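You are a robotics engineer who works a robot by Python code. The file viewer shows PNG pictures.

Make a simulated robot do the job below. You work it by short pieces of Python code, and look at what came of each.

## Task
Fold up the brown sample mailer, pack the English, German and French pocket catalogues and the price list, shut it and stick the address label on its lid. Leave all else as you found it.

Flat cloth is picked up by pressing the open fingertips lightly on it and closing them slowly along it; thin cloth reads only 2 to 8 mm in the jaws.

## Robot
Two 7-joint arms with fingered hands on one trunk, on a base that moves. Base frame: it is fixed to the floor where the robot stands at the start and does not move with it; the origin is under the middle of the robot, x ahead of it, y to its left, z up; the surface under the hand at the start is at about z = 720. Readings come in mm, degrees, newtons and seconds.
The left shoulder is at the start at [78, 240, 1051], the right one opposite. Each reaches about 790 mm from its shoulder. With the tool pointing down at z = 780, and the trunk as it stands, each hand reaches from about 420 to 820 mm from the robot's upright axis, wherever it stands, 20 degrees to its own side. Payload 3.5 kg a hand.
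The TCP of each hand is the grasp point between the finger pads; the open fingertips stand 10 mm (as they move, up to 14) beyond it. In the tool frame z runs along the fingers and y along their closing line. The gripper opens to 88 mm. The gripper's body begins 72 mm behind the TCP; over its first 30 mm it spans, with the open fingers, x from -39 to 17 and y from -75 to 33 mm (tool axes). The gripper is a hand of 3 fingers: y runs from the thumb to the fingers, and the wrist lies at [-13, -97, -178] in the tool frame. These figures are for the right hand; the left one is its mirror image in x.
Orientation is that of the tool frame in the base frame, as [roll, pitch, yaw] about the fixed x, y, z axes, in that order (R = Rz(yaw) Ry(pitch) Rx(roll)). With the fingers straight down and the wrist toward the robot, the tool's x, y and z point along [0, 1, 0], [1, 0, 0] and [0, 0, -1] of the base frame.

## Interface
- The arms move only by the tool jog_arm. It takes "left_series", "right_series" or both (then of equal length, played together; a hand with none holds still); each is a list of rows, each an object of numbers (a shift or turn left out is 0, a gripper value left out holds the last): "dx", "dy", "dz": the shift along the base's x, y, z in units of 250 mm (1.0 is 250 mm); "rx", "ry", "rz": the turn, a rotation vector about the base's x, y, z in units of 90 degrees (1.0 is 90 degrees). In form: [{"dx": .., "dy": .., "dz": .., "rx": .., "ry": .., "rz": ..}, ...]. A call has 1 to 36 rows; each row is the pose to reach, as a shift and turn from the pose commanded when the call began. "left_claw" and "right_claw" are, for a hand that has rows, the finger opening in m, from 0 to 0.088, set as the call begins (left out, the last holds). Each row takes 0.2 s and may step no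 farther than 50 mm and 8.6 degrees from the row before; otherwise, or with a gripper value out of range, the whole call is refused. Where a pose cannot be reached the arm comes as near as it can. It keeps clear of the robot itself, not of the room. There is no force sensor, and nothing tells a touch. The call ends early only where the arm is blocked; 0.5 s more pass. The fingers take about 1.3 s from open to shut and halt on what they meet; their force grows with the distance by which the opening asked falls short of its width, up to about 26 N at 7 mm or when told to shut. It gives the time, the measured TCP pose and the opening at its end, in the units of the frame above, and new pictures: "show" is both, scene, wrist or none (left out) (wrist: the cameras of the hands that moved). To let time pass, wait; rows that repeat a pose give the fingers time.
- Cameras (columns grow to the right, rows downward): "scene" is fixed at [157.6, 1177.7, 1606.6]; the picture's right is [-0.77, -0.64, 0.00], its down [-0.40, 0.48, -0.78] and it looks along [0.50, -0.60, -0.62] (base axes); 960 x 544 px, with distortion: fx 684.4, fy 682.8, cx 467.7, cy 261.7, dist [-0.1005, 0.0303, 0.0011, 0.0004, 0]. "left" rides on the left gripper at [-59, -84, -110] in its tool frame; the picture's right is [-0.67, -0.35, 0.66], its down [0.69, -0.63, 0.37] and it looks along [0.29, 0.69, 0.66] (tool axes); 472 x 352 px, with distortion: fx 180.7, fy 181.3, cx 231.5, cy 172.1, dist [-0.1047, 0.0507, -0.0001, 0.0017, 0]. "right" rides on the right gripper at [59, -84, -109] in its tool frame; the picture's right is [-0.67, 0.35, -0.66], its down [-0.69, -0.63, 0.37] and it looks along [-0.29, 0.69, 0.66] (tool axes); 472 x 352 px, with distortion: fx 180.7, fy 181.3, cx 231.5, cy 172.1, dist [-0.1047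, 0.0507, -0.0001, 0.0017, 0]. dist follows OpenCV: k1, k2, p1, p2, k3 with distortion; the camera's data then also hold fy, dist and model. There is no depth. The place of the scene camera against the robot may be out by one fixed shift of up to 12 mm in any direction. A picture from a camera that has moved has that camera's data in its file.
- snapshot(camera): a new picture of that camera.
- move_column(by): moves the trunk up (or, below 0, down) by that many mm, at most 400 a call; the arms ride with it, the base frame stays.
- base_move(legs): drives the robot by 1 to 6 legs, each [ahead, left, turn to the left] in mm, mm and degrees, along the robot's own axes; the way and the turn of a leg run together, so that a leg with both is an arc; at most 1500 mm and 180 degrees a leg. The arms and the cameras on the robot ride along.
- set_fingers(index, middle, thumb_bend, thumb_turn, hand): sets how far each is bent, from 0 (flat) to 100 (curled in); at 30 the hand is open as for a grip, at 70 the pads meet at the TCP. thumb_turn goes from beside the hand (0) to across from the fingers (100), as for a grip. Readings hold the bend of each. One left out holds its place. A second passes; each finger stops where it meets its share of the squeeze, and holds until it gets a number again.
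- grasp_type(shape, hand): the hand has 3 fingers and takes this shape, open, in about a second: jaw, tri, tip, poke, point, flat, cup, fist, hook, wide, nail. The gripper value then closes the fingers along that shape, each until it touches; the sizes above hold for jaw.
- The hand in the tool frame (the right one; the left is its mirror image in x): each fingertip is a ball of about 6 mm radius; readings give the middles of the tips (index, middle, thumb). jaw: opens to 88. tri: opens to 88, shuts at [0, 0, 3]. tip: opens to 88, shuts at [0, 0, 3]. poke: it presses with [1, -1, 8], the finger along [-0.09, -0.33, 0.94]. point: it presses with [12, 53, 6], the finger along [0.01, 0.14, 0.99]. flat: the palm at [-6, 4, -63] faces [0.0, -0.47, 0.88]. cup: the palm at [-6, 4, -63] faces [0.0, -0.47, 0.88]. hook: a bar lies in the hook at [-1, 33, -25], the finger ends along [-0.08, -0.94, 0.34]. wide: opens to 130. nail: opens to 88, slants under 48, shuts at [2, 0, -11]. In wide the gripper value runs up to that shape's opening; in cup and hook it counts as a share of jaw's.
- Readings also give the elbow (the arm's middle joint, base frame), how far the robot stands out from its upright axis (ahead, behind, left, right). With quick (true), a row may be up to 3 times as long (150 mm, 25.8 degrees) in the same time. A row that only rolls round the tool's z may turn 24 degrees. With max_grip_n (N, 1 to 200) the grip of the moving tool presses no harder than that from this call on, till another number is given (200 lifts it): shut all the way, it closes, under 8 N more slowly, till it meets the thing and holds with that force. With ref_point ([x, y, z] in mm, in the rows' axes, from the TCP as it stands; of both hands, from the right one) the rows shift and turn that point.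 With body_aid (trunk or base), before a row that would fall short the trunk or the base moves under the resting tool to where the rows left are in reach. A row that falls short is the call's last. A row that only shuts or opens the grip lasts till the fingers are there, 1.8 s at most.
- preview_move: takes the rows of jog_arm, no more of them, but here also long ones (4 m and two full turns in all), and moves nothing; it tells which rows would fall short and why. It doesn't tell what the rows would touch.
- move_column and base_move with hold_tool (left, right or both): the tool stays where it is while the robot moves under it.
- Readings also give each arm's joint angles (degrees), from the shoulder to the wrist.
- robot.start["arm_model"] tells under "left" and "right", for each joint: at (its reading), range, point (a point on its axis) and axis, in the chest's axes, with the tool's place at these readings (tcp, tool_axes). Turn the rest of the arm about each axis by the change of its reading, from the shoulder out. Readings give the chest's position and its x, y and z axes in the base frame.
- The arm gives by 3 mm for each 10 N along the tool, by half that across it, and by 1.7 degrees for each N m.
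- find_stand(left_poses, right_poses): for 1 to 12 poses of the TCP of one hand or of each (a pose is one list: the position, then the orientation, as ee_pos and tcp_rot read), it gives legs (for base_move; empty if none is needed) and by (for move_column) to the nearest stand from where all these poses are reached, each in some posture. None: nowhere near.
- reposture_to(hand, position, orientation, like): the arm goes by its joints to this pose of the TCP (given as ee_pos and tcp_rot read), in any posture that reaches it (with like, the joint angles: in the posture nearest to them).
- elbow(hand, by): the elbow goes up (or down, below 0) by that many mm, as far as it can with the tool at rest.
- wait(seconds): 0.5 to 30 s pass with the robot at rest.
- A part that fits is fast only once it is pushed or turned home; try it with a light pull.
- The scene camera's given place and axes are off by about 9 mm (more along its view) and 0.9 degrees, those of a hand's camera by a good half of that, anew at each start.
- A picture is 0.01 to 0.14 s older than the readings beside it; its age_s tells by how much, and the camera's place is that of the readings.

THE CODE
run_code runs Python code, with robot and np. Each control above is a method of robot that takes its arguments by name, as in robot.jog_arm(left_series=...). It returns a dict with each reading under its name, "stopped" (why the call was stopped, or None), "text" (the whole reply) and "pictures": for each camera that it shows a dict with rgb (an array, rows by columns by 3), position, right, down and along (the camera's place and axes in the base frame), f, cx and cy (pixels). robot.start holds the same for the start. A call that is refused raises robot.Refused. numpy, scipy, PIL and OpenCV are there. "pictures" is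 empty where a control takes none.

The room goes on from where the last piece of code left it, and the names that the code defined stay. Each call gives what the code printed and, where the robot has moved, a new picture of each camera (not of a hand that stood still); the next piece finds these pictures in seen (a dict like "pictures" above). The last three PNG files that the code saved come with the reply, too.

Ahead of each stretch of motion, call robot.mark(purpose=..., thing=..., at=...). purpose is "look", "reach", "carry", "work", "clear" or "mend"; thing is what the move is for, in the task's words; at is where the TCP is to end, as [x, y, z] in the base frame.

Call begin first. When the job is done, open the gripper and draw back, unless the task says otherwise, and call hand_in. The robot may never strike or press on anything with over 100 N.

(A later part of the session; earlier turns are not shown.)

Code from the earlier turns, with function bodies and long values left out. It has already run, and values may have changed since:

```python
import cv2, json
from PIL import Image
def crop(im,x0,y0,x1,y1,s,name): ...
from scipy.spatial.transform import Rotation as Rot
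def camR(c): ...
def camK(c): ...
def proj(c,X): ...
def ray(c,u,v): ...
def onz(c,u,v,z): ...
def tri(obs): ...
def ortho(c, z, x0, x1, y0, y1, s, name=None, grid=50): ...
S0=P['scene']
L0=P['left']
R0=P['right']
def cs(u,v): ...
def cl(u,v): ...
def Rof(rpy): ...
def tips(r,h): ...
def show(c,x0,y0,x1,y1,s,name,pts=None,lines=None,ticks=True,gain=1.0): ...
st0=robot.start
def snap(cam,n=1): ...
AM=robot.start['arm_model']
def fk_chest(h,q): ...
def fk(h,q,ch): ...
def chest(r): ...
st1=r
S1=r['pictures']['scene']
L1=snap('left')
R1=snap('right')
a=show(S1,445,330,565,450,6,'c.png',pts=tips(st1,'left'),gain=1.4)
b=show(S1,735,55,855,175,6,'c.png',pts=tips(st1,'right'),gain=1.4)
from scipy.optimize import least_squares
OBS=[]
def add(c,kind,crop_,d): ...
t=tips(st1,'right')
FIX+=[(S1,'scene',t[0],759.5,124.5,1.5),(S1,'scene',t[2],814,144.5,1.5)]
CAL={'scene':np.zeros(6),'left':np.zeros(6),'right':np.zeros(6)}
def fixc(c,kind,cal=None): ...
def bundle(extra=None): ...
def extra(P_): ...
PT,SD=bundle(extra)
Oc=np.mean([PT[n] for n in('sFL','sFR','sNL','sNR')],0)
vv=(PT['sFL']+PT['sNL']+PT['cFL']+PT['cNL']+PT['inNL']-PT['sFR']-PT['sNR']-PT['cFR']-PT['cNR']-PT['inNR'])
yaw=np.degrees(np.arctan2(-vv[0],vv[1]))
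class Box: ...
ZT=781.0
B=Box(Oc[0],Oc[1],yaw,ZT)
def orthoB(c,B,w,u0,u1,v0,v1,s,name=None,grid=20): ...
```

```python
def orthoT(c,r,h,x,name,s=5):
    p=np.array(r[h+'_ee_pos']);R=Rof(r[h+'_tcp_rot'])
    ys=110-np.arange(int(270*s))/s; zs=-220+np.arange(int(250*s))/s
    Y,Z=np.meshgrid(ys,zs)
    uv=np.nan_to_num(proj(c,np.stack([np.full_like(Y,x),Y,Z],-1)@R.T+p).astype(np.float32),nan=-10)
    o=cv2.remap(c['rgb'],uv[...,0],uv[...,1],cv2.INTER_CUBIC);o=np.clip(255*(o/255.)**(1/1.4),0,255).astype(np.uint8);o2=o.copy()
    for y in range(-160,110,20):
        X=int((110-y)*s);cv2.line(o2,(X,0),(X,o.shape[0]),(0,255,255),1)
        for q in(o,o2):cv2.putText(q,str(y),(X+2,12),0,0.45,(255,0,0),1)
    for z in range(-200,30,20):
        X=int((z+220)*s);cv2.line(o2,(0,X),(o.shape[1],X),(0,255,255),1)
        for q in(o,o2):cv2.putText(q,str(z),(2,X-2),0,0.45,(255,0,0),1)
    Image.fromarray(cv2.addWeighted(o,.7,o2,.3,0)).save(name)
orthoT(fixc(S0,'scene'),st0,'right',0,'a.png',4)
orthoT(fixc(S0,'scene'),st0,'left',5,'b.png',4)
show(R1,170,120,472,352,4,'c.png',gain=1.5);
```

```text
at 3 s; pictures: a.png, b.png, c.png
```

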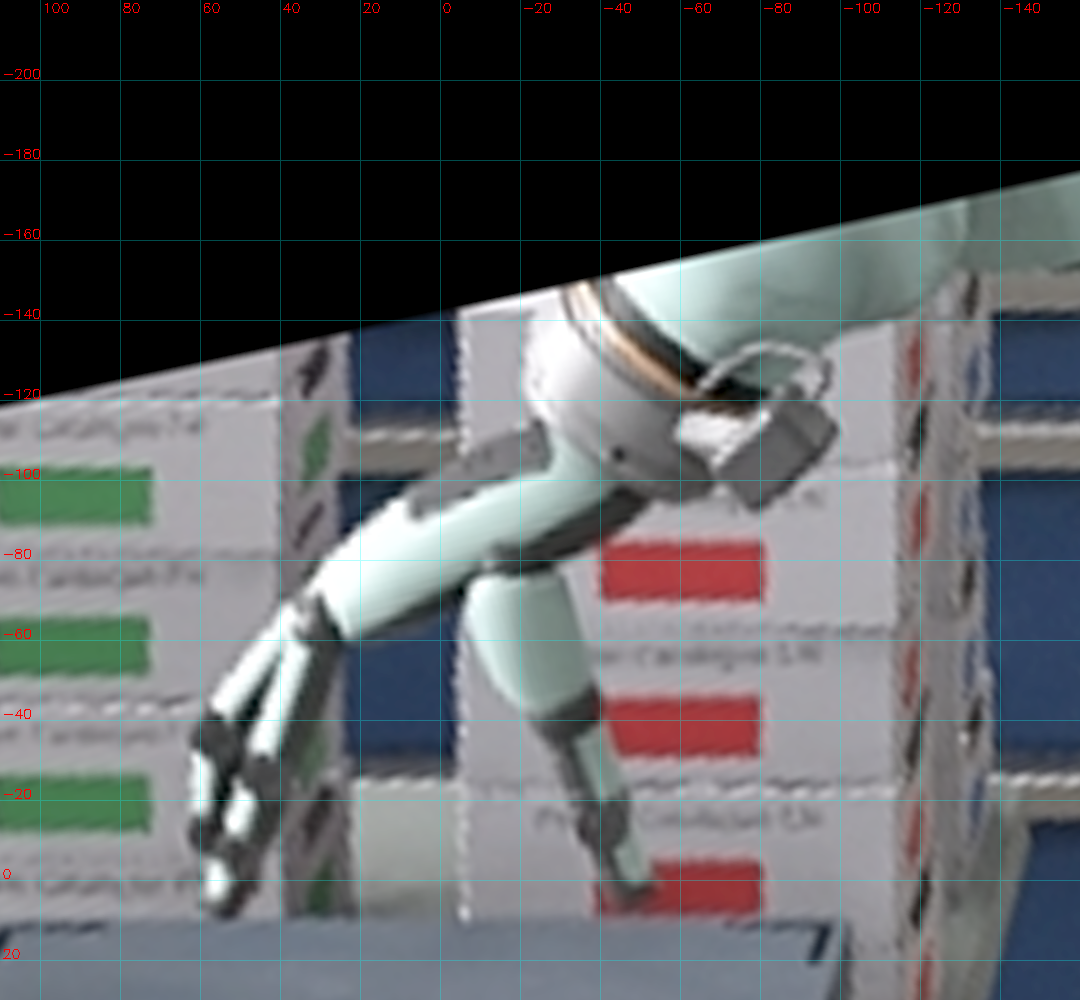

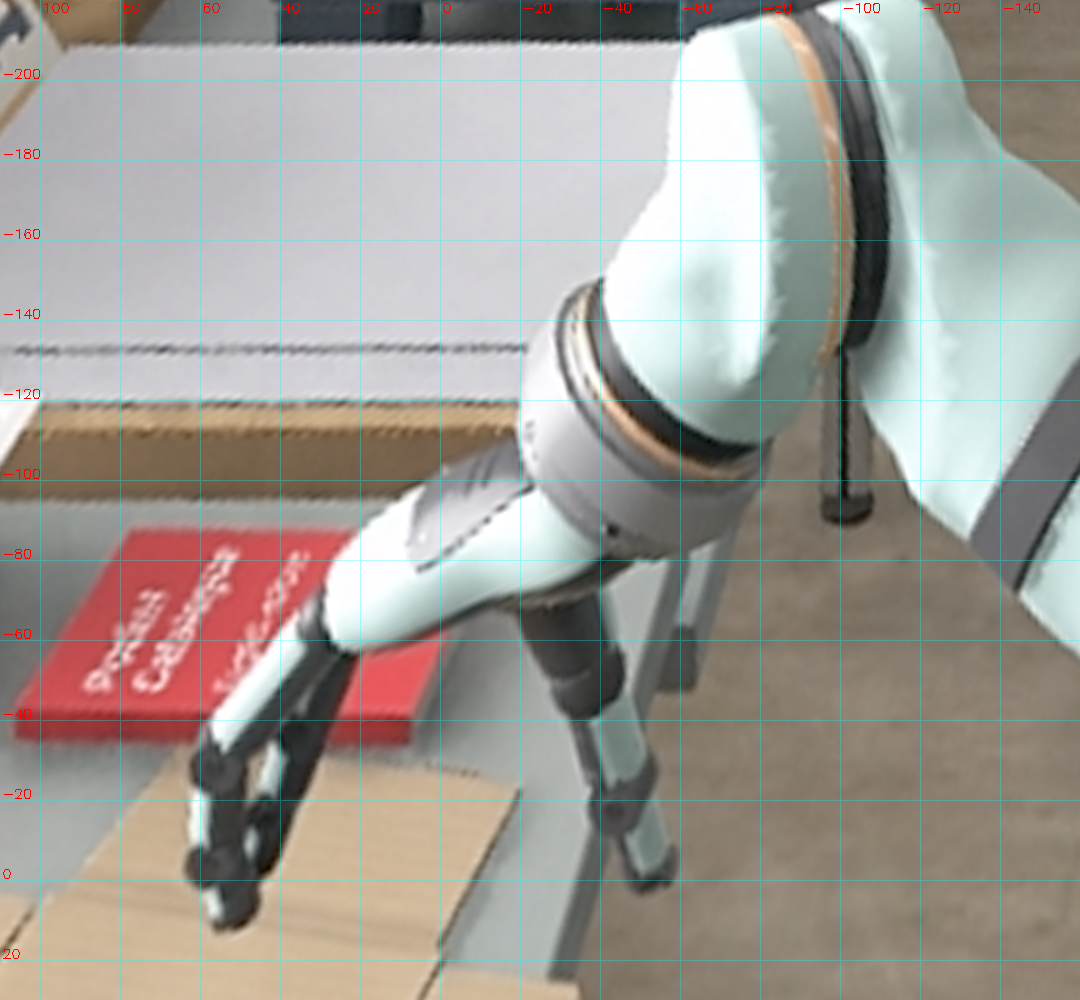

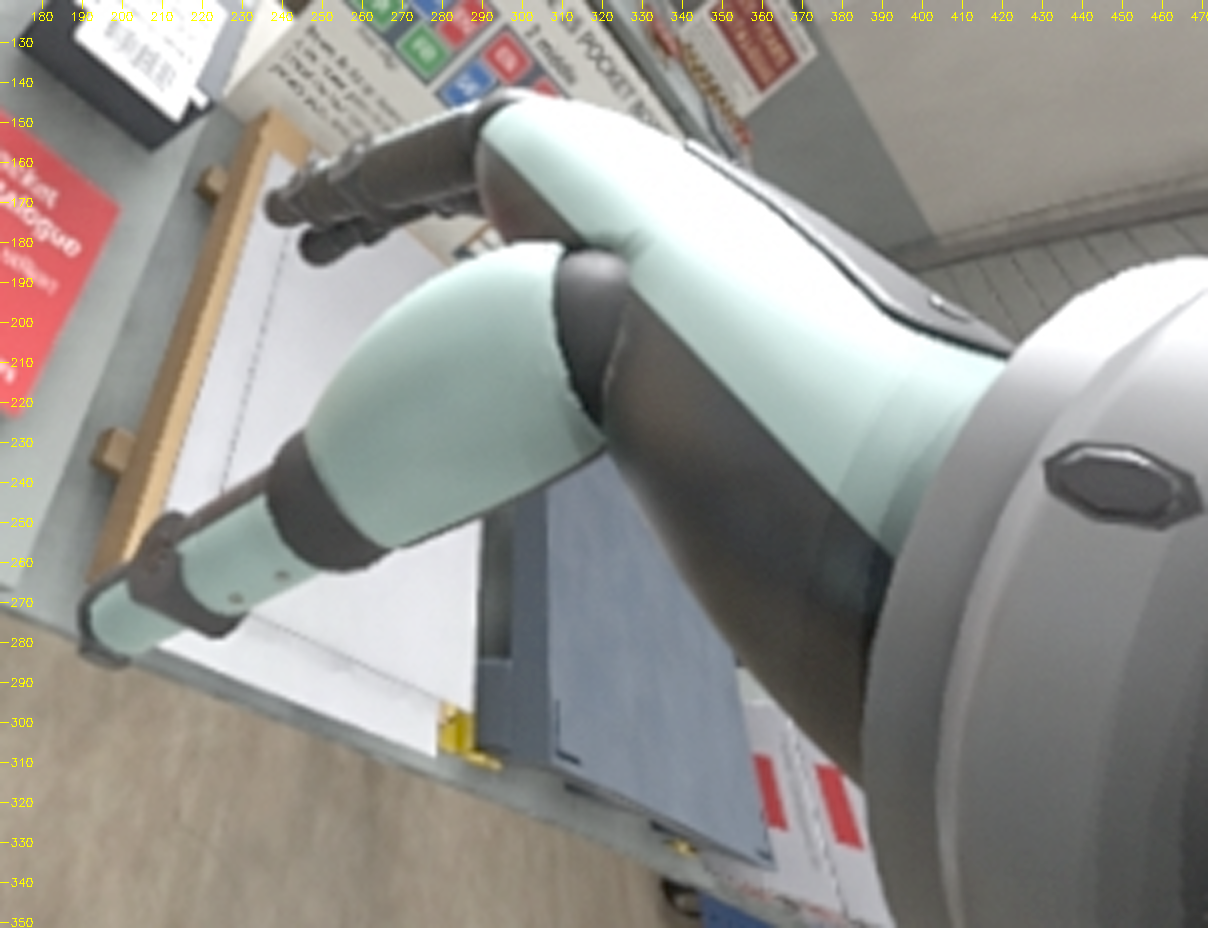

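```python
from scipy.spatial.transform import Slerp
import time
def rv(a,deg): 
    a=np.array(a,float);return Rot.from_rotvec(a/np.linalg.norm(a)*np.radians(deg)).as_matrix()
RD=np.array([[0,1,0],[1,0,0],[0,0,-1.]])  # fingers down, y ahead
def ori(yaw=0,pitch=0,roll=0):
    # in box axes: yaw turns tool y from +u toward +v; pitch>0 swings the fingertips toward tool +y (ahead); roll>0 swings them to the left of that
    return rv([0,0,1],yaw)@rv([1,0,0],roll)@rv([0,-1,0],pitch)@RD
def ik(h,p,R,q0,ch,it=60):
    q=np.array(q0,float);lo,hi=np.array(AM[h]['range']).T
    for i in range(it):
        pp,RR,pts,axs=fk(h,q,ch)
        e=np.concatenate([p-pp,200*Rot.from_matrix(R@RR.T).as_rotvec()])
        if np.linalg.norm(e)<0.3:break
        J=np.vstack([np.cross(axs,pp-pts).T,200*axs.T])
        act=np.ones(7)
        for k in range(3):
            Jm=J*act;dq=np.degrees(Jm.T@np.linalg.solve(Jm@Jm.T+100*np.eye(6),e))
            bad=((q<=lo+2)&(dq<0))|((q>=hi-2)&(dq>0))
            if not bad.any():break
            act[bad]=0
        m=np.abs(dq).max()
        if m>10:dq*=10/m
        q=np.clip(q+dq,lo+2,hi-2)
    return q,np.linalg.norm(e),pts
ST=st1
CMD={h:(np.array(ST[h+'_ee_pos']),Rof(ST[h+'_tcp_rot'])) for h in('left','right')}
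def interp(a,b,ds=45,da=8):
    n=max(1,int(np.ceil(max(np.linalg.norm(b[0]-a[0])/ds,np.degrees(Rot.from_matrix(b[1]@a[1].T).magnitude())/da))))
    w=Rot.from_matrix(b[1]@a[1].T).as_rotvec()
    return [(a[0]+(b[0]-a[0])*t,Rot.from_rotvec(w*t).as_matrix()@a[1]) for t in np.arange(1,n+1)/n]
def torows(h,poses):
    p0,R0_=CMD[h];rows=[]
    for p,R in poses:
        d=(p-p0)/250;w=np.degrees(Rot.from_matrix(R@R0_.T).as_rotvec())/90
        rows.append(dict(dx=float(d[0]),dy=float(d[1]),dz=float(d[2]),rx=float(w[0]),ry=float(w[1]),rz=float(w[2])))
    return rows
def BP(p,R,box=None): 
    b=box or B; return (b.W(p),b.R@R)
def prev(left=None,right=None):
    kw={}
    if left: kw['left_series']=torows('left',left)
    if right: kw['right_series']=torows('right',right)
    return robot.preview_move(**kw)['text']
print(prev(left=[BP([20,40,60],ori(-90))]))
print(robot.preview_move(left_series=torows('left',[BP([20,40,60],ori(-90))])))
def track(h,poses,q=None,ch=None):
    q=np.array(ST[h+'_joint angles']) if q is None else q;ch=ch or chest(ST);a=CMD[h];out=[]
    for b in poses:
        worst=0
        for p,R in interp(a,b,30,8):
            q,e,pts=ik(h,p,R,q,ch);worst=max(worst,e)
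        a=b;out.append((q.round(0),round(worst,1),pts[3].round(0)))
    return out
for h,s in(('left',1),('right',-1)):
    for yaw_ in(30,0,-30,-60,-90,-120):
        for pitch in(0,40):
            ps=[BP([0,100*s,80],ori(yaw_*s,pitch))]
            print(h,yaw_*s,pitch,track(h,ps)[-1],prev(**{h:ps})[:150].replace('\n',' '))
```

```text
every row is in reach
left fingertips at the last pose, as now bent (base frame): [[545.0, 331.0, 840.0], [559.0, 327.0, 839.0], [568.0, 427.0, 841.0]]
{'stopped': None, 'text': 'every row is in reach\nleft fingertips at the last pose, as now bent (base frame): [[545.0, 331.0, 840.0], [559.0, 327.0, 839.0], [568.0, 427.0, 841.0]]', 'every row is in reach': '', 'left fingertips at the last pose, as now bent (base frame)': [[545.0, 331.0, 840.0], [559.0, 327.0, 839.0], [568.0, 427.0, 841.0]], 'pictures': {}}
left 30 0 (array([-64., 145.,  79., 122.,  84., -79., 136.]), np.float64(71.8), array([ 378.,  782., 1153.])) every row is in reach left fingertips at the last pose, as now bent (base frame): [[599.0, 452.0, 860.0], [595.0, 466.0, 859.0], [504.0, 424.0, 861.0]
left 30 40 (array([-64., 145.,  70., 136.,  52., -99., 158.]), np.float64(112.6), array([ 379.,  784., 1149.])) left hand would fall short: row 1 (row 1: joint 1, 4 at its end (1 is at the shoulder); short by 284.0 mm and 37.0 degrees; another posture of the arm
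left 0 0 (array([-64., 145.,  77., 121.,  74., -62., 107.]), np.float64(40.5), array([ 378.,  782., 1152.])) every row is in reach left fingertips at the last pose, as now bent (base frame): [[598.0, 427.0, 860.0], [602.0, 440.0, 859.0], [502.0, 450.0, 861.0]
left 0 40 (array([-64., 145.,  61., 134.,  23., -80., 148.]), np.float64(56.9), array([ 379.,  786., 1145.])) left hand would fall short: row 1 (row 1: joint 4 at its end (1 is at the shoulder); short by 262.0 mm and 27.0 degrees; another posture of the arm re
left -30 0 (array([-64., 145.,  74., 115.,  78., -41.,  66.]), np.float64(18.9), array([ 379.,  783., 1151.])) every row is in reach left fingertips at the last pose, as now bent (base frame): [[585.0, 405.0, 860.0], [594.0, 415.0, 859.0], [513.0, 473.0, 861.0]
left -30 40 (array([-64., 145.,  53., 127., -16., -55., 151.]), np.float64(11.2), array([ 378.,  789., 1142.])) left hand would fall short: row 1 (row 1: joint 1, 2 at its end (1 is at the shoulder); short by 4.0 mm and 0.0 degrees; another posture of the arm re
left -60 0 (array([-64., 145.,  72., 107., 119., -31.,  -3.]), np.float64(19.1), array([ 379.,  783., 1150.])) every row is in reach left fingertips at the last pose, as now bent (base frame): [[562.0, 393.0, 860.0], [576.0, 397.0, 859.0], [534.0, 488.0, 861.0]
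left -60 40 (array([ 34.,  54., -20., 115., 103., -38., -24.]), np.float64(0.2), array([312., 832., 878.])) every row is in reach left fingertips at the last pose, as now bent (base frame): [[559.0, 403.0, 892.0], [572.0, 406.0, 892.0], [538.0, 476.0, 829.0]
left -90 0 (array([-64., 145.,  72., 101., 154., -43., -54.]), np.float64(41.1), array([ 379.,  784., 1150.])) every row is in reach left fingertips at the last pose, as now bent (base frame): [[537.0, 394.0, 860.0], [550.0, 390.0, 859.0], [560.0, 490.0, 861.0]
left -90 40 (array([ 46.,  44., -17.,  91., 143., -84., -42.]), np.float64(0.1), array([362., 772., 870.])) every row is in reach left fingertips at the last pose, as now bent (base frame): [[539.0, 404.0, 892.0], [552.0, 400.0, 892.0], [558.0, 478.0, 829.0]
left -120 0 (array([-64., 145.,  73.,  99., 162., -59., -76.]), np.float64(72.6), array([ 379.,  783., 1151.])) every row is in reach left fingertips at the last pose, as now bent (base frame): [[515.0, 407.0, 860.0], [525.0, 397.0, 859.0], [583.0, 479.0, 861.0]
left -120 40 (array([  59.,   23.,   -0.,   64.,  162., -147.,  -17.]), np.float64(19.7), array([409., 674., 878.])) left hand would fall short: row 1 (row 1: joint 5 at its end (1 is at the shoulder); short by 20.0 mm and 7.0 degrees; another posture of the arm reac
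right -30 0 (array([ 104.,   46.,  -84.,  114., -162.,  123., -100.]), np.float64(0.2), array([ 358.,   27., 1092.])) every row is in reach right fingertips at the last pose, as now bent (base frame): [[553.0, 217.0, 861.0], [545.0, 206.0, 860.0], [475.0, 278.0, 862.0
right -30 40 (array([ 136.,   13., -129.,  115., -158.,  122.,  -58.]), np.float64(11.4), array([ 362.,  225., 1189.])) every row is in reach right fingertips at the last pose, as now bent (base frame): [[545.0, 224.0, 893.0], [537.0, 212.0, 892.0], [484.0, 270.0, 830.0
right 0 0 (array([  93.,   54.,  -74.,  121., -162.,  104., -121.]), np.float64(0.0), array([ 329.,  -21., 1059.])) every row is in reach right fingertips at the last pose, as now bent (base frame): [[562.0, 241.0, 861.0], [560.0, 227.0, 860.0], [464.0, 255.0, 862.0
right 0 40 (array([ 151.,    3., -145.,  128., -162.,   93.,  -29.]), np.float64(34.2), array([ 316.,  290., 1232.])) right hand would fall short: row 1 (row 1: joint 2, 5 at its end (1 is at the shoulder); short by 125.0 mm and 17.0 degrees; another posture of the ar
right 30 0 (array([  82.,   59.,  -62.,  121., -148.,   82., -149.]), np.float64(0.0), array([ 297.,  -54., 1029.])) every row is in reach right fingertips at the last pose, as now bent (base frame): [[557.0, 266.0, 861.0], [563.0, 253.0, 860.0], [466.0, 229.0, 862.0
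right 30 40 (array([  29.,   42.,  -20.,  128., -162.,   48., -170.]), np.float64(37.5), array([150., -35., 828.])) right hand would fall short: row 1 (row 1: joint 4, 5 at its end (1 is at the shoulder); short by 123.0 mm and 20.0 degrees; another posture of the ar
right 60 0 (array([ 127.,   61., -120.,  113.,  -90.,   22., -170.]), np.float64(1.7), array([ 297.,  -15., 1193.])) every row is in reach right fingertips at the last pose, as now bent (base frame): [[541.0, 286.0, 861.0], [552.0, 277.0, 860.0], [480.0, 207.0, 862.0
right 60 40 (array([  60.,   72.,  -60.,  120., -155.,    5., -134.]), np.float64(0.2), array([ 207., -109.,  994.])) every row is in reach right fingertips at the last pose, as now bent (base frame): [[534.0, 278.0, 893.0], [546.0, 270.0, 892.0], [488.0, 217.0, 830.0
right 90 0 (array([ 137.,   49., -140.,  100., -162.,  -35.,  -85.]), np.float64(48.8), array([ 318.,   47., 1229.])) right hand would fall short: row 1 (row 1: joint 7 at its end (1 is at the shoulder); short by 163.0 mm and 49.0 degrees; another posture of the arm r
right 90 40 (array([ 112.,   62., -128.,   96., -122.,  -58., -124.]), np.float64(16.7), array([ 304.,  -38., 1131.])) right hand would fall short: row 1 (row 1: joint 7 at its end (1 is at the shoulder); short by 161.0 mm and 52.0 degrees; another posture of the arm r
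right 120 0 (array([ 131.,   44., -135.,   86., -162.,  -64.,  -92.]), np.float64(74.3), array([ 341.,   63., 1202.])) right hand would fall short: row 1 (row 1: joint 7 at its end (1 is at the shoulder); short by 218.0 mm and 90.0 degrees; another posture of the arm r
right 120 40 (array([ 103.,   48., -115.,   67., -135.,  -98.,  -92.]), np.float64(53.3), array([ 348.,    8., 1080.])) right hand would fall short: row 1 (row 1: joint 7 at its end (1 is at the shoulder); short by 224.0 mm and 93.0 degrees; another posture of the arm r
at 3 s; pictures: scene
```

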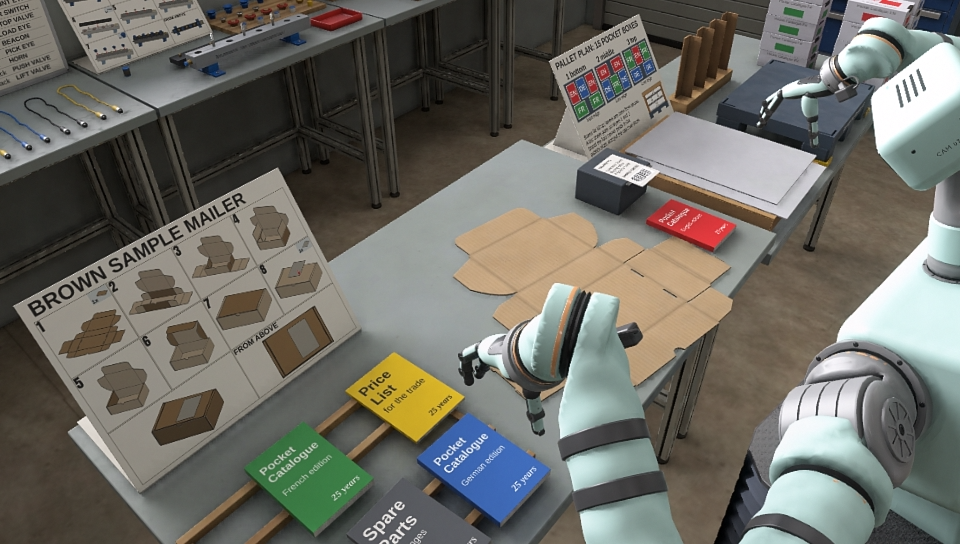

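```python
def fkf(h,q,ch):
    m=AMn[h];R=np.eye(3);t=np.zeros(3);pts=np.zeros((7,3));axs=np.zeros((7,3))
    d=np.radians(q-m['at'])
    for i in range(7):
        pts[i]=R@m['p'][i]+t;axs[i]=R@m['a'][i]
        Ri=np.eye(3)+np.sin(d[i])*m['K'][i]+(1-np.cos(d[i]))*m['K2'][i]
        t=R@(m['p'][i]-Ri@m['p'][i])+t;R=R@Ri
    C,Rc=ch
    return Rc@(R@m['tcp']+t)+C,Rc@R@m['T'],pts@Rc.T+C,axs@Rc.T
AMn={}
for h in AM:
    a=np.array(AM[h]['axis']);a/=np.linalg.norm(a,axis=1)[:,None]
    K=np.array([[[0,-x[2],x[1]],[x[2],0,-x[0]],[-x[1],x[0],0]] for x in a])
    AMn[h]=dict(at=np.array(AM[h]['at']),p=np.array(AM[h]['point']),a=a,K=K,K2=K@K,tcp=np.array(AM[h]['tcp']),T=np.array(AM[h]['tool_axes']).T,lo=np.array(AM[h]['range'])[:,0],hi=np.array(AM[h]['range'])[:,1])
fk=fkf
def ik(h,p,R,q0,ch,it=80,null=3.0):
    q=np.array(q0,float);lo,hi=AMn[h]['lo'],AMn[h]['hi'];mid=(lo+hi)/2;half=(hi-lo)/2
    for i in range(it):
        pp,RR,pts,axs=fk(h,q,ch)
        E=R@RR.T; w=0.5*np.array([E[2,1]-E[1,2],E[0,2]-E[2,0],E[1,0]-E[0,1]])
        if np.trace(E)<1.5: w=Rot.from_matrix(E).as_rotvec()
        e=np.concatenate([p-pp,200*w])
        J=np.vstack([np.cross(axs,pp-pts).T,200*axs.T]);act=np.ones(7)
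        g=-((q-mid)/half)**3*null*10*(i<it-8)
        for k in range(3):
            Jm=J*act;Ji=Jm.T@np.linalg.inv(Jm@Jm.T+50*np.eye(6));gg=g*act
            dq=np.degrees(Ji@e)+gg-Ji@(Jm@gg)
            bad=((q<=lo+2)&(dq<0))|((q>=hi-2)&(dq>0))
            if not bad.any():break
            act[bad]=0
        m=np.abs(dq).max()
        if m<0.05:break
        if m>12:dq*=12/m
        q=np.clip(q+dq,lo+2,hi-2)
    return q,np.linalg.norm(e),pts
def shifted(back,up=0):
    C,Rc=chest(ST);hd=np.radians(ST['robot x, y, heading'][2]);return C-back*np.array([np.cos(hd),np.sin(hd),0])+[0,0,up],Rc
np.set_printoptions(suppress=True,linewidth=170)
tests=[([0,60,10],0,0),([0,60,10],-45,0),([0,60,10],-90,0),([0,110,30],-90,0),([0,230,20],-90,20),([-130,90,10],0,45),([-130,90,10],-40,45),([220,150,15],-90,15),([220,150,15],-60,15),([100,60,80],0,0),([0,0,120],0,0),([0,0,120],-30,30)]
for back in(0,100,170):
  print('back',back)
  for p,y,pi in tests:
    h='right';s=-1
    q,e,pts=ik(h,*BP([p[0],p[1]*s,p[2]],ori(y*s,pi)),[50,55,-40,110,-120,70,-70],shifted(back))
    print(p,y,pi,q.round(0),round(e,1),pts[3].round(0),'margin',np.minimum(q-AMn[h]['lo'],AMn[h]['hi']-q).min().round(0))
```

```text
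back 0
[0, 60, 10] 0 0 [ 118.   40. -113.  114. -149.   74.  -84.] 0.2 [ 367.   69. 1141.] margin 15.0
[0, 60, 10] -45 0 [ 106.   54. -103.  112. -138.   42. -130.] 0.1 [ 336.   -7. 1103.] margin 26.0
[0, 60, 10] -90 0 [ 131.   35. -144.   95. -138.  -30. -107.] 0.1 [ 358.  103. 1193.] margin 3.0
[0, 110, 30] -90 0 [ 132.   44. -145.   98. -148.  -32. -102.] 0.2 [ 337.   59. 1206.] margin 2.0
[0, 230, 20] -90 20 [ 106.   73. -124.   92. -158.  -55. -104.] 0.2 [ 258.  -81. 1118.] margin 6.0
[-130, 90, 10] 0 45 [ 141.  -21. -138.  134. -162.  123.  -22.] 16.1 [ 301.  377. 1126.] margin 2.0
[-130, 90, 10] -40 45 [   3.   45.  -28.  136. -162.   17. -170.] 35.3 [ 14. -35. 822.] margin 2.0
[220, 150, 15] -90 15 [  94.   26. -127.    8. -137.  -92.  -74.] 46.1 [ 378.   79. 1020.] margin 6.0
[220, 150, 15] -60 15 [ 104.   35. -132.   37. -140.  -50.  -79.] 0.1 [ 376.   65. 1056.] margin 15.0
[100, 60, 80] 0 0 [ 121.   41. -108.   93. -129.   65. -107.] 0.1 [ 361.   68. 1161.] margin 35.0
[0, 0, 120] 0 0 [ 132.   37. -106.  108. -129.   77.  -95.] 0.1 [ 352.  108. 1210.] margin 35.0
[0, 0, 120] -30 30 [ 118.   57.  -99.  124. -162.   65. -102.] 61.6 [ 317.   20. 1204.] margin 2.0
back 100
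[0, 60, 10] 0 0 [ 115.   36. -112.   90. -136.   61.  -98.] 0.1 [ 277.   97. 1121.] margin 28.0
[0, 60, 10] -45 0 [ 109.   45. -107.   86. -104.   30. -157.] 0.3 [ 261.   50. 1104.] margin 15.0
[0, 60, 10] -90 0 [ 120.   28. -142.   62. -146.  -52.  -85.] 0.1 [ 284.  137. 1130.] margin 5.0
[0, 110, 30] -90 0 [ 122.   36. -142.   66. -148.  -54.  -86.] 0.1 [ 271.  102. 1149.] margin 5.0
[0, 230, 20] -90 20 [ 101.   56. -122.   57. -146.  -76.  -93.] 0.1 [ 226.   -9. 1078.] margin 18.0
[-130, 90, 10] 0 45 [ 140.  -12. -145.  123. -162.  108.  -27.] 30.8 [ 228.  356. 1149.] margin 2.0
[-130, 90, 10] -40 45 [  19.   41.  -28.  123. -162.   23. -170.] 17.6 [  1.  -7. 807.] margin 2.0
[220, 150, 15] -90 15 [  95.   23. -138.    4. -131.  -78.  -76.] 113.6 [ 283.  113. 1019.] margin 2.0
[220, 150, 15] -60 15 [ 100.   28. -128.   23. -147.  -46.  -75.] 63.4 [ 283.  126. 1002.] margin 17.0
[100, 60, 80] 0 0 [ 115.   30. -107.   59. -112.   58. -130.] 0.1 [ 285.  131. 1119.] margin 40.0
[0, 0, 120] 0 0 [ 127.   32. -107.   84. -120.   68. -111.] 0.1 [ 269.  139. 1180.] margin 40.0
[0, 0, 120] -30 30 [  97.   51.  -80.  104. -162.   53. -120.] 26.3 [ 246.   24. 1108.] margin 2.0
back 170
[0, 60, 10] 0 0 [ 111.   30. -111.   68. -122.   53. -114.] 0.1 [ 218.  136. 1096.] margin 36.0
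[0, 60, 10] -45 0 [ 103.   39. -100.   69. -100.   33. -170.] 24.4 [ 207.   94. 1096.] margin 2.0
[0, 60, 10] -90 0 [ 101.   14. -133.    9. -149.  -84.  -64.] 9.5 [ 224.  178. 1037.] margin 7.0
[0, 110, 30] -90 0 [ 104.   21. -133.   16. -148.  -86.  -66.] 1.1 [ 222.  159. 1036.] margin 14.0
[0, 230, 20] -90 20 [  93.   38. -120.   19. -136.  -98.  -79.] 16.6 [196.  86. 987.] margin 17.0
[-130, 90, 10] 0 45 [ 135.    0. -145.  110. -162.   97.  -39.] 47.6 [ 189.  309. 1158.] margin 2.0
[-130, 90, 10] -40 45 [  30.   37.  -29.  112. -162.   24. -170.] 4.4 [-13.  18. 809.] margin 2.0
[220, 150, 15] -90 15 [  96.   21. -142.    4. -130.  -61.  -73.] 166.0 [ 217.  136. 1021.] margin 2.0
[220, 150, 15] -60 15 [  96.   18. -142.    4. -136.  -51.  -65.] 125.1 [ 218.  147. 1017.] margin 2.0
[100, 60, 80] 0 0 [ 108.   15.  -99.   22. -102.   58. -158.] 14.0 [ 222.  236. 1047.] margin 14.0
[0, 0, 120] 0 0 [ 122.   25. -106.   61. -112.   65. -128.] 0.1 [ 215.  179. 1146.] margin 41.0
[0, 0, 120] -30 30 [  95.   43.  -78.   87. -162.   44. -122.] 5.2 [ 191.   56. 1038.] margin 2.0
at 3 s; pictures: none, as the robot has not moved
```

```python
rng=np.random.default_rng(0)
def allik(h,p,R,ch,n=25):
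    out=[]
    for i in range(n):
        q0=rng.uniform(AMn[h]['lo'],AMn[h]['hi']);q0[:4]=[rng.uniform(0,120),rng.uniform(20,90),rng.uniform(-110,30),100]
        q,e,pts=ik(h,p,R,q0,ch,it=100)
        if e<2 and not any(np.abs(q-o[0]).max()<15 for o in out): out.append((q,pts[3],np.minimum(q-AMn[h]['lo'],AMn[h]['hi']-q).min()))
    return sorted(out,key=lambda o:-o[2])
t0=time.time()
for back in(50,):
  for p,y,pi in tests:
    h='right';s=-1
    print(p,y,pi)
    for q,el,m in allik(h,*BP([p[0],p[1]*s,p[2]],ori(y*s,pi)),shifted(back),14)[:4]: print('    ',q.round(0),el.round(0),m.round(0))
print(time.time()-t0)
```

```text
[0, 60, 10] 0 0
     [  74.   36.  -59.  102.   67. -108.  110.] [286.  41. 941.] 42.0
     [ 116.   39. -112.  103. -143.   68.  -91.] [ 321.   78. 1131.] 21.0
     [ 46. -18.  -3. 101. 117. 115. 153.] [188. 267. 807.] 5.0
     [  64.   27.  -44.  102.  162.  117. -157.] [265.  68. 882.] 2.0
[0, 60, 10] -45 0
     [ 73.  45. -57. 100.  76. -71.  45.] [266.  -1. 954.] 44.0
     [ 111.   49. -109.  100. -123.   32. -137.] [ 299.   26. 1118.] 35.0
     [ 51. -18.  14.  99. 139. 122. 101.] [207. 264. 820.] 5.0
     [  61.   34.  -38.   99. -158.   87.  168.] [249.  30. 888.] 4.0
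[0, 60, 10] -90 0
     [ 92.  47. -83.  81. -78.  56. 117.] [ 297.   14. 1037.] 55.0
     [ 70.  35. -43.  80. 111. -87. -17.] [276.  34. 928.] 53.0
     [ 63. -13.  26.  80. 132. 152.  42.] [257. 243. 857.] 10.0
     [ 127.   32. -144.   80. -142.  -40.  -96.] [ 321.  120. 1169.] 3.0
[0, 110, 30] -90 0
     [ 91.  55. -80.  85. -77.  60. 112.] [ 274.  -19. 1047.] 59.0
     [ 69.  43. -41.  84. 117. -90. -19.] [260.  -1. 942.] 47.0
     [ 129.   40. -145.   84. -147.  -43.  -95.] [ 304.   83. 1185.] 2.0
[0, 230, 20] -90 20
     [ 71.  67. -65.  77. -55.  71.  73.] [ 199.  -80. 1005.] 67.0
     [  50.   44.  -12.   76.  134. -104.  -38.] [191. -30. 885.] 30.0
     [ 105.   65. -123.   77. -152.  -64. -100.] [ 242.  -49. 1104.] 12.0
[-130, 90, 10] 0 45
     [  7.  12. -45. 131. -40. -71.  73.] [-12. 133. 746.] 13.0
[-130, 90, 10] -40 45
     [  -3.   -2.   -8.  133. -150.   55.  122.] [-44. 196. 750.] 11.0
     [  9.  36. -29. 134.  15. -31.  28.] [ -3.  10. 789.] 10.0
     [ 54.  65. -82. 135. 118.  57. -92.] [153. -87. 943.] 9.0
[220, 150, 15] -90 15
[220, 150, 15] -60 15
[100, 60, 80] 0 0
     [ 88.  33. -57.  78.  73. -97.  91.] [ 320.   72. 1002.] 56.0
     [ 119.   37. -109.   78. -121.   60. -116.] [ 322.   96. 1145.] 38.0
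     [ 73. -20.  24.  77. 115. 105. 150.] [272. 287. 900.] 3.0
[0, 0, 120] 0 0
     [ 105.   36.  -76.   97.   89. -103.  119.] [ 329.   83. 1087.] 47.0
     [ 129.   35. -107.   97. -125.   73. -102.] [ 310.  120. 1196.] 39.0
     [ 65. -19.  -4.  95. 101. 138. 145.] [249. 286. 870.] 4.0
     [  82.   22.  -44.   96.  162.  134. -163.] [321. 115. 960.] 2.0
[0, 0, 120] -30 30
     [ 61.  30. -40. 117.  38. -83.  68.] [253.  47. 880.] 27.0
     [ 42. -18.  -5. 116. 151.  91. 140.] [175. 269. 800.] 5.0
6.099989891052246
at 3 s; pictures: none, as the robot has not moved
```

```python
qB=[70,45,-50,100,80,-90,60]
tests=[([-110,80,0],-30,10),([-110,80,0],-50,10),([-110,80,0],0,10),([-30,80,60],-30,10),([20,40,5],-90,0),([20,40,5],-60,0),([0,230,5],-90,10),([0,90,140],-90,10),([0,90,30],-90,0),([220,135,5],-90,10),([220,135,5],-60,10),([220,135,5],-45,10),([70,110,170],-60,10),([-100,0,100],0,0),([-100,0,100],-30,20)]
for back in(0,40,80):
  print('back',back)
  for p,y,pi in tests:
    h='left';s=1
    q,e,pts=ik(h,*BP([p[0],p[1]*s,p[2]],ori(y*s,pi)),qB,shifted(back))
    print(p,y,pi,q.round(0),round(e,1),pts[3].round(0),'margin',np.minimum(q-AMn[h]['lo'],AMn[h]['hi']-q).min().round(0))
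```

```text
back 0
[-110, 80, 0] -30 10 [ 26.  37. -30. 142.  50. -98.  59.] 0.4 [271. 775. 803.] margin 2.0
[-110, 80, 0] -50 10 [ 42.  62. -44. 138.  59. -64.  46.] 0.1 [335. 841. 914.] margin 6.0
[-110, 80, 0] 0 10 [  15.    2.  -29.  141.   18. -119.   62.] 0.2 [168. 626. 742.] margin 3.0
[-30, 80, 60] -30 10 [ 61.  60. -48. 132.  63. -81.  74.] 0.1 [394. 802. 956.] margin 12.0
[20, 40, 5] -90 0 [ 68.  40. -45.  88. 112. -85. -17.] 0.1 [430. 708. 928.] margin 52.0
[20, 40, 5] -60 0 [ 68.  47. -53. 102.  88. -69.  20.] 0.0 [427. 738. 945.] margin 42.0
[0, 230, 5] -90 10 [ 46.  56. -21.  86. 135. -98. -39.] 0.1 [357. 818. 912.] margin 29.0
[0, 90, 140] -90 10 [ 70.  54. -33.  98. 133. -90. -13.] 0.1 [424. 768. 978.] margin 31.0
[0, 90, 30] -90 0 [ 66.  51. -44.  97. 119. -85. -17.] 0.1 [419. 759. 949.] margin 45.0
[220, 135, 5] -90 10 [  84.   22.   -1.   20.   96. -104.  -59.] 52.7 [ 465.  592. 1013.] margin 18.0
[220, 135, 5] -60 10 [ 88.  18.  28.  12.  58. -81. -53.] 1.7 [ 464.  592. 1002.] margin 10.0
[220, 135, 5] -45 10 [ 72.  23. -10.  45.  78. -73. -21.] 0.0 [440. 629. 924.] margin 43.0
[70, 110, 170] -60 10 [ 74.  56. -33.  96. 112. -80.  10.] 0.1 [ 428.  771. 1000.] margin 48.0
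[-100, 0, 100] 0 0 [ 118.   43.  -91.  133.   94. -103.  150.] 0.3 [ 457.  639. 1154.] margin 11.0
[-100, 0, 100] -30 20 [  24.  -21.  -21.  142.   34. -124.   27.] 4.5 [180. 502. 774.] margin 2.0
back 40
[-110, 80, 0] -30 10 [ 41.  51. -41. 135.  51. -85.  68.] 0.1 [299. 810. 872.] margin 9.0
[-110, 80, 0] -50 10 [ 47.  61. -46. 130.  63. -61.  41.] 0.1 [314. 836. 923.] margin 14.0
[-110, 80, 0] 0 10 [  23.    6.  -26.  134.   24. -119.   66.] 0.1 [177. 642. 749.] margin 10.0
[-30, 80, 60] -30 10 [ 64.  58. -49. 123.  64. -76.  68.] 0.1 [365. 798. 961.] margin 21.0
[20, 40, 5] -90 0 [ 70.  34. -40.  75. 113. -91. -23.] 0.1 [397. 680. 924.] margin 51.0
[20, 40, 5] -60 0 [ 69.  42. -48.  91.  91. -73.  12.] 0.0 [392. 719. 934.] margin 53.0
[0, 230, 5] -90 10 [  53.   50.  -20.   74.  134. -105.  -40.] 0.1 [345. 790. 911.] margin 30.0
[0, 90, 140] -90 10 [ 73.  48. -31.  86. 133. -97. -16.] 0.1 [398. 744. 975.] margin 31.0
[0, 90, 30] -90 0 [ 68.  45. -41.  85. 120. -91. -21.] 0.1 [390. 736. 943.] margin 44.0
[220, 135, 5] -90 10 [  87.   23.   -8.   16.  100. -100.  -62.] 88.5 [ 426.  590. 1025.] margin 14.0
[220, 135, 5] -60 10 [ 90.  20.  -4.   7.  86. -73. -55.] 37.9 [420. 602. 981.] margin 5.0
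[220, 135, 5] -45 10 [ 86.  17.  14.  16.  60. -67. -41.] 11.3 [ 425.  587. 1020.] margin 14.0
[70, 110, 170] -60 10 [ 76.  49. -30.  84. 112. -85.   5.] 0.1 [403. 743. 992.] margin 52.0
[-100, 0, 100] 0 0 [ 111.   45.  -86.  126.   92. -104.  140.] 0.2 [ 424.  661. 1126.] margin 18.0
[-100, 0, 100] -30 20 [  61.   42.  -47.  138.   54. -101.   87.] 0.1 [371. 733. 903.] margin 6.0
back 80
[-110, 80, 0] -30 10 [ 47.  52. -43. 127.  53. -78.  65.] 0.1 [282. 810. 890.] margin 17.0
[-110, 80, 0] -50 10 [ 53.  60. -48. 122.  68. -57.  35.] 0.0 [292. 830. 931.] margin 22.0
[-110, 80, 0] 0 10 [  30.   12.  -25.  127.   30. -117.   71.] 0.1 [185. 663. 763.] margin 17.0
[-30, 80, 60] -30 10 [ 67.  55. -49. 114.  66. -72.  61.] 0.0 [336. 789. 963.] margin 30.0
[20, 40, 5] -90 0 [ 73.  26. -32.  59. 110. -98. -29.] 0.1 [363. 643. 928.] margin 49.0
[20, 40, 5] -60 0 [ 70.  36. -43.  78.  92. -76.   4.] 0.0 [358. 694. 928.] margin 59.0
[0, 230, 5] -90 10 [  60.   42.  -16.   59.  130. -113.  -42.] 0.1 [333. 753. 915.] margin 34.0
[0, 90, 140] -90 10 [  76.   41.  -28.   73.  132. -104.  -19.] 0.1 [371. 714. 976.] margin 32.0
[0, 90, 30] -90 0 [ 71.  38. -36.  71. 119. -98. -25.] 0.1 [361. 704. 940.] margin 45.0
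[220, 135, 5] -90 10 [ 90.  21. -15.   9. 104. -93. -68.] 121.8 [382. 613. 985.] margin 7.0
[220, 135, 5] -60 10 [ 91.  19. -13.   4.  93. -70. -57.] 77.3 [381. 600. 988.] margin 2.0
[220, 135, 5] -45 10 [ 86.  20. -18.  17.  85. -60. -38.] 54.9 [ 381.  577. 1011.] margin 15.0
[70, 110, 170] -60 10 [ 79.  41. -24.  70. 109. -92.  -1.] 0.1 [376. 706. 988.] margin 55.0
[-100, 0, 100] 0 0 [ 106.   45.  -81.  118.   89. -103.  131.] 0.2 [ 388.  674. 1101.] margin 26.0
[-100, 0, 100] -30 20 [ 64.  43. -46. 130.  54. -92.  81.] 0.1 [339. 742. 917.] margin 14.0
at 3 s; pictures: none, as the robot has not moved
```

```python
HIST=[]
def pose(h,r=None):
    r=r or ST; return np.array(r[h+'_ee_pos']),Rof(r[h+'_tcp_rot'])
def path(h,wps,ds=42,da=7.5,start=None):
    a=start or CMD[h];out=[]
    for b in wps:
        out+=interp(a,b,ds,da);a=b
    return out
def smooth(h,wps,ds=42,da=7.5,n=None,start=None,rnd=2):
    # one flowing path through the waypoints, corners rounded, eased at the end
    pts=[start or CMD[h]]+list(wps)
    mix=lambda a,b,t:(a[0]+(b[0]-a[0])*t,Rot.from_rotvec(Rot.from_matrix(b[1]@a[1].T).as_rotvec()*t).as_matrix()@a[1])
    for k in range(rnd):
        if len(pts)<3:break
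        q=[pts[0]]
        for i in range(1,len(pts)-1):
            for j in(i-1,i+1):
                L=np.linalg.norm(pts[j][0]-pts[i][0]); q.append(mix(pts[i],pts[j],min(0.25,25/max(L,1e-6))))
        pts=q+[pts[-1]]
    L=[max(np.linalg.norm(b[0]-a[0])/ds,np.degrees(Rot.from_matrix(b[1]@a[1].T).magnitude())/da,1e-6) for a,b in zip(pts,pts[1:])]
    S=np.concatenate([[0],np.cumsum(L)]);m=max(int(np.ceil(S[-1]+0.9)),2,n or 0)
    w=np.ones(m);w[0]=0.6;w[-1]=0.5;ss=np.cumsum(w)/w.sum()*S[-1];out=[]
    for s in ss:
        i=min(np.searchsorted(S,s,'right')-1,len(L)-1);out.append(mix(pts[i],pts[i+1],min((s-S[i])/L[i],1)))
    return out
def report(hs=('left','right')):
    for h in hs:
        p,R=pose(h);d=B.R.T@(p-CMD[h][0]);e=np.degrees(Rot.from_matrix(R@CMD[h][1].T).as_rotvec())@B.R
        print(h,'tcp',B.L(p).round(1),'err',d.round(1),e.round(1),'open',ST[h+'_gripper_width'],'tips',B.L(tips(ST,h)).round(1).tolist(),'q',np.round(ST[h+'_joint angles']).tolist())
def upd(r):
    global ST
    ST=r;HIST.append({k:v for k,v in r.items() if k!='pictures'})
    if r['stopped']: print('STOPPED',r['stopped'])
    return r
def go(left=None,right=None,lc=None,rc=None,quiet=False,check=True,**kw):
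    n=max(len(left or []),len(right or []));ser={}
    for h,ps in(('left',left),('right',right)):
        if ps: ser[h]=list(ps)+[ps[-1]]*(n-len(ps))
    for i in range(0,n,36):
        a={h+'_series':torows(h,ser[h][i:i+36]) for h in ser}
        if check:
            t=robot.preview_move(**a)['text']
            if not t.startswith('every row is in reach'): print('PREVIEW',t); raise RuntimeError('not in reach')
        if i==0:
            if lc is not None:a['left_claw']=lc/1000
            if rc is not None:a['right_claw']=rc/1000
        r=upd(robot.jog_arm(**a,**kw))
        for h in ser: CMD[h]=ser[h][i:i+36][-1]
        if r['stopped']:
            print(r['text'][:400])
            for h in ser: CMD[h]=pose(h)
            break
    if not quiet: report(list(ser))
    return r
def mark(purpose,thing,p): robot.mark(purpose=purpose,thing=thing,at=[float(x) for x in (p[0] if isinstance(p,tuple) else p)])
def cam(k): return fixc(snap(k),k)
hold=BP([20,40,9],ori(-70))
mark('reach','brown sample mailer',hold)
go(left=smooth('left',[BP([10,130,130],ori(-50)),BP([20,40,35],ori(-70))]))
L2=snap('left');st2=ST
show(fixc(L2,'left'),0,0,472,352,3,'a.png',pts=[PT[n] for n in PT]);
```

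```text
left tcp [17.6 37.8 36.2] err [-2.4 -2.2  1.2] [ 0.1 -0.2  0. ] open 87.9 tips [[29.4, -10.4, 34.6], [43.1, -5.7, 33.1], [0.3, 84.6, 35.2]] q [64.0, 41.0, -38.0, 101.0, 98.0, -87.0, 12.0]
at 7 s; pictures: scene, left, a.png
```

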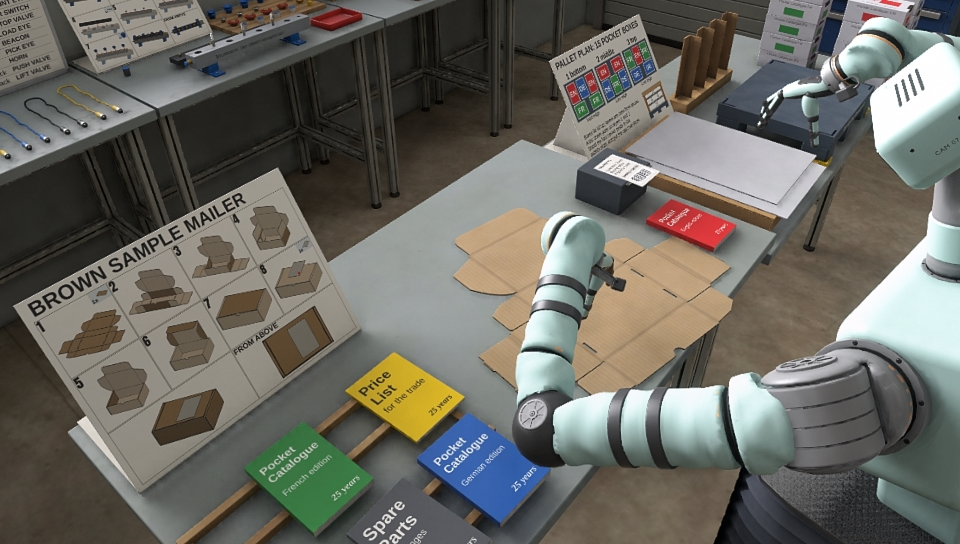

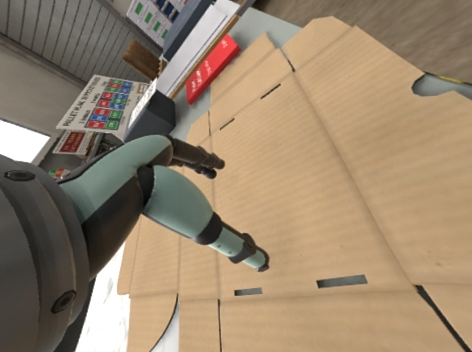

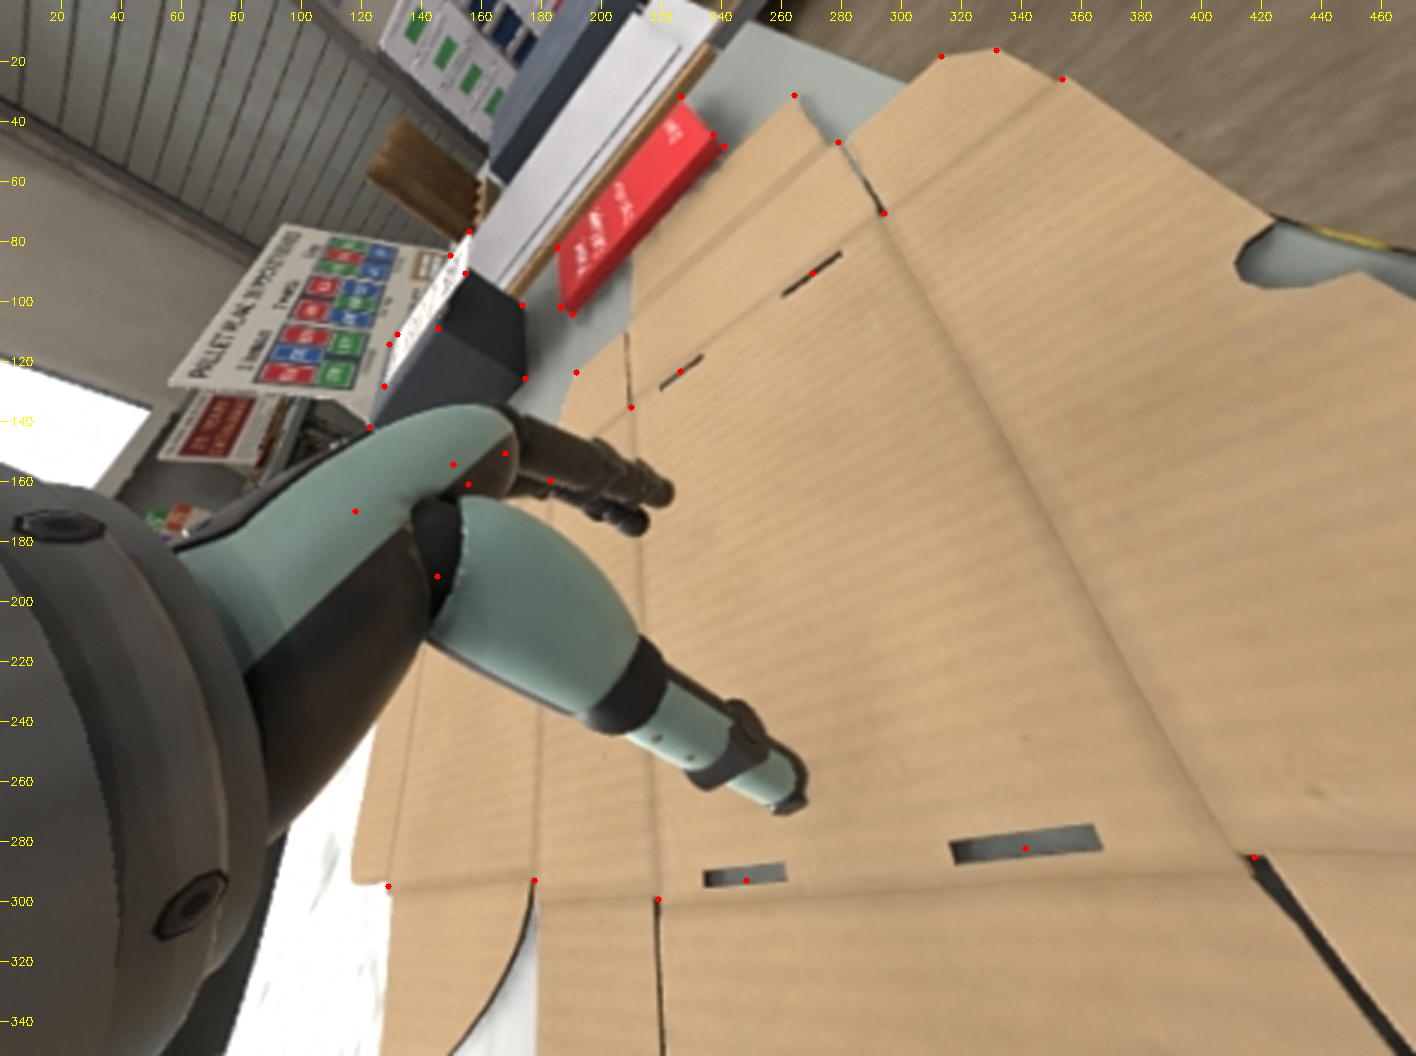

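```python
def sync(*hs):
    for h in hs or('left','right'): CMD[h]=pose(h)
def rpy(R): return Rot.from_matrix(R).as_euler('xyz',degrees=True).tolist()
def sh(h,d,box=True): return (CMD[h][0]+(B.R@np.array(d,float) if box else np.array(d,float)),CMD[h][1])
sync()
print(ST['left_elbow'],ST['chest position'])
mark('work','hold the brown sample mailer down',sh('left',[0,0,-27]))
go(left=[sh('left',[0,0,-15]),sh('left',[0,0,-23]),sh('left',[0,0,-27]),sh('left',[0,0,-27])])
print(ST['left_fingertips'],ST['left_bend'])
tg=BP([-125,-125,105],ori(40,5))
q,e,pts=ik('right',*tg,qB,chest(ST));print(q.round(0),e,pts[3])
```

```text
[420.0, 718.7, 919.6] [71.3, 403.8, 1054.3]
left tcp [19.1 37.9 12.1] err [1.5 0.1 2.9] [-0.4 -0.1 -0. ] open 87.5 tips [[30.9, -10.3, 10.8], [46.0, -5.6, 10.0], [1.8, 84.7, 10.8]] q [61.0, 40.0, -38.0, 99.0, 94.0, -84.0, 8.0]
[[-5.4, 49.3, 1.6], [10.4, 50.1, 2.5], [-0.2, -49.9, 1.0]] [30.0, 30.0, 30.0, 97.0]
[  45.   24.  -11.  142.  110. -154.   87.] 23.068955826436493 [244.30994164  46.96057245 818.18777834]
at 8 s; pictures: scene, left
```

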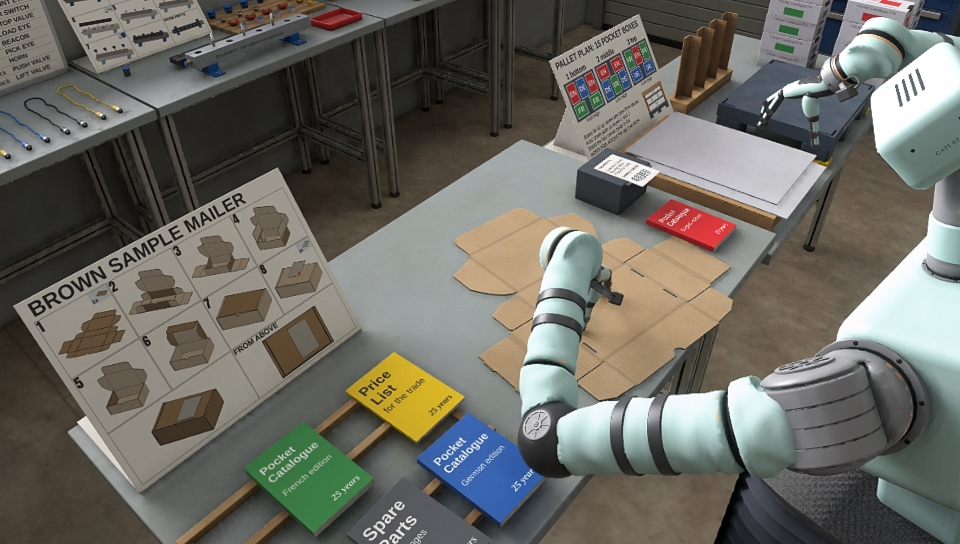

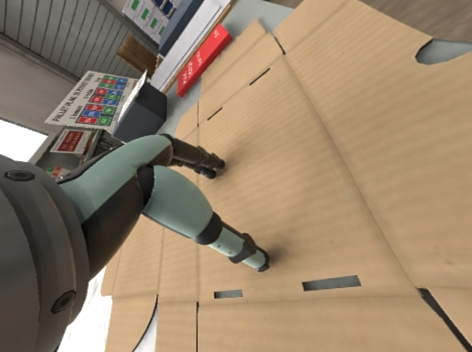

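```python
ZT=783.0;B=Box(Oc[0],Oc[1],yaw,ZT)
for p,y,pi in(([-110,-110,90],70,0),([-110,-130,90],80,0),([-100,-90,80],55,0),([-115,-75,-5],45,5),([-115,-75,-5],30,5),([-115,-75,-5],55,15),([-90,-75,55],45,5),([-15,-75,55],45,5)):
    q,e,pts=ik('right',*BP(p,ori(y,pi)),qB,chest(ST));print(p,y,pi,q.round(0),round(e,1),pts[3].round(0))
mark('reach','front wall of the brown sample mailer',BP([-110,-110,90],ori(70)))
r=upd(robot.grasp_type(shape='nail',hand='right'));print(r['right_fingertips'],r['right_gripper_width'],r['right_bend'])
```

```text
[-110, -110, 90] 70 0 [ 76.  70. -56. 135.  97. -67.  33.] 0.1 [ 249.  -95. 1038.]
[-110, -130, 90] 80 0 [ 71.  73. -51. 132. 109. -67.  14.] 0.1 [ 232. -104. 1031.]
[-100, -90, 80] 55 0 [ 79.  65. -61. 137.  84. -74.  60.] 0.1 [ 274.  -77. 1030.]
[-115, -75, -5] 45 5 [ 52.  50. -54. 138.  57. -86.  69.] 0.1 [235. -50. 893.]
[-115, -75, -5] 30 5 [  46.   40.  -50.  139.   54. -108.   86.] 0.2 [227. -15. 847.]
[-115, -75, -5] 55 15 [ 39.  52. -45. 138.  51. -67.  44.] 0.1 [182. -63. 869.]
[-90, -75, 55] 45 5 [ 69.  57. -57. 138.  69. -82.  75.] 0.1 [276. -63. 975.]
[-15, -75, 55] 45 5 [ 72.  56. -56. 122.  73. -73.  60.] 0.1 [288. -55. 981.]
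[[0.7, 49.1, 2.2], [-7.0, -3.5, -38.2], [-0.1, -49.6, 1.0]] 88.0 [30.0, 92.0, 33.0, 97.0]
at 9 s; pictures: scene
```

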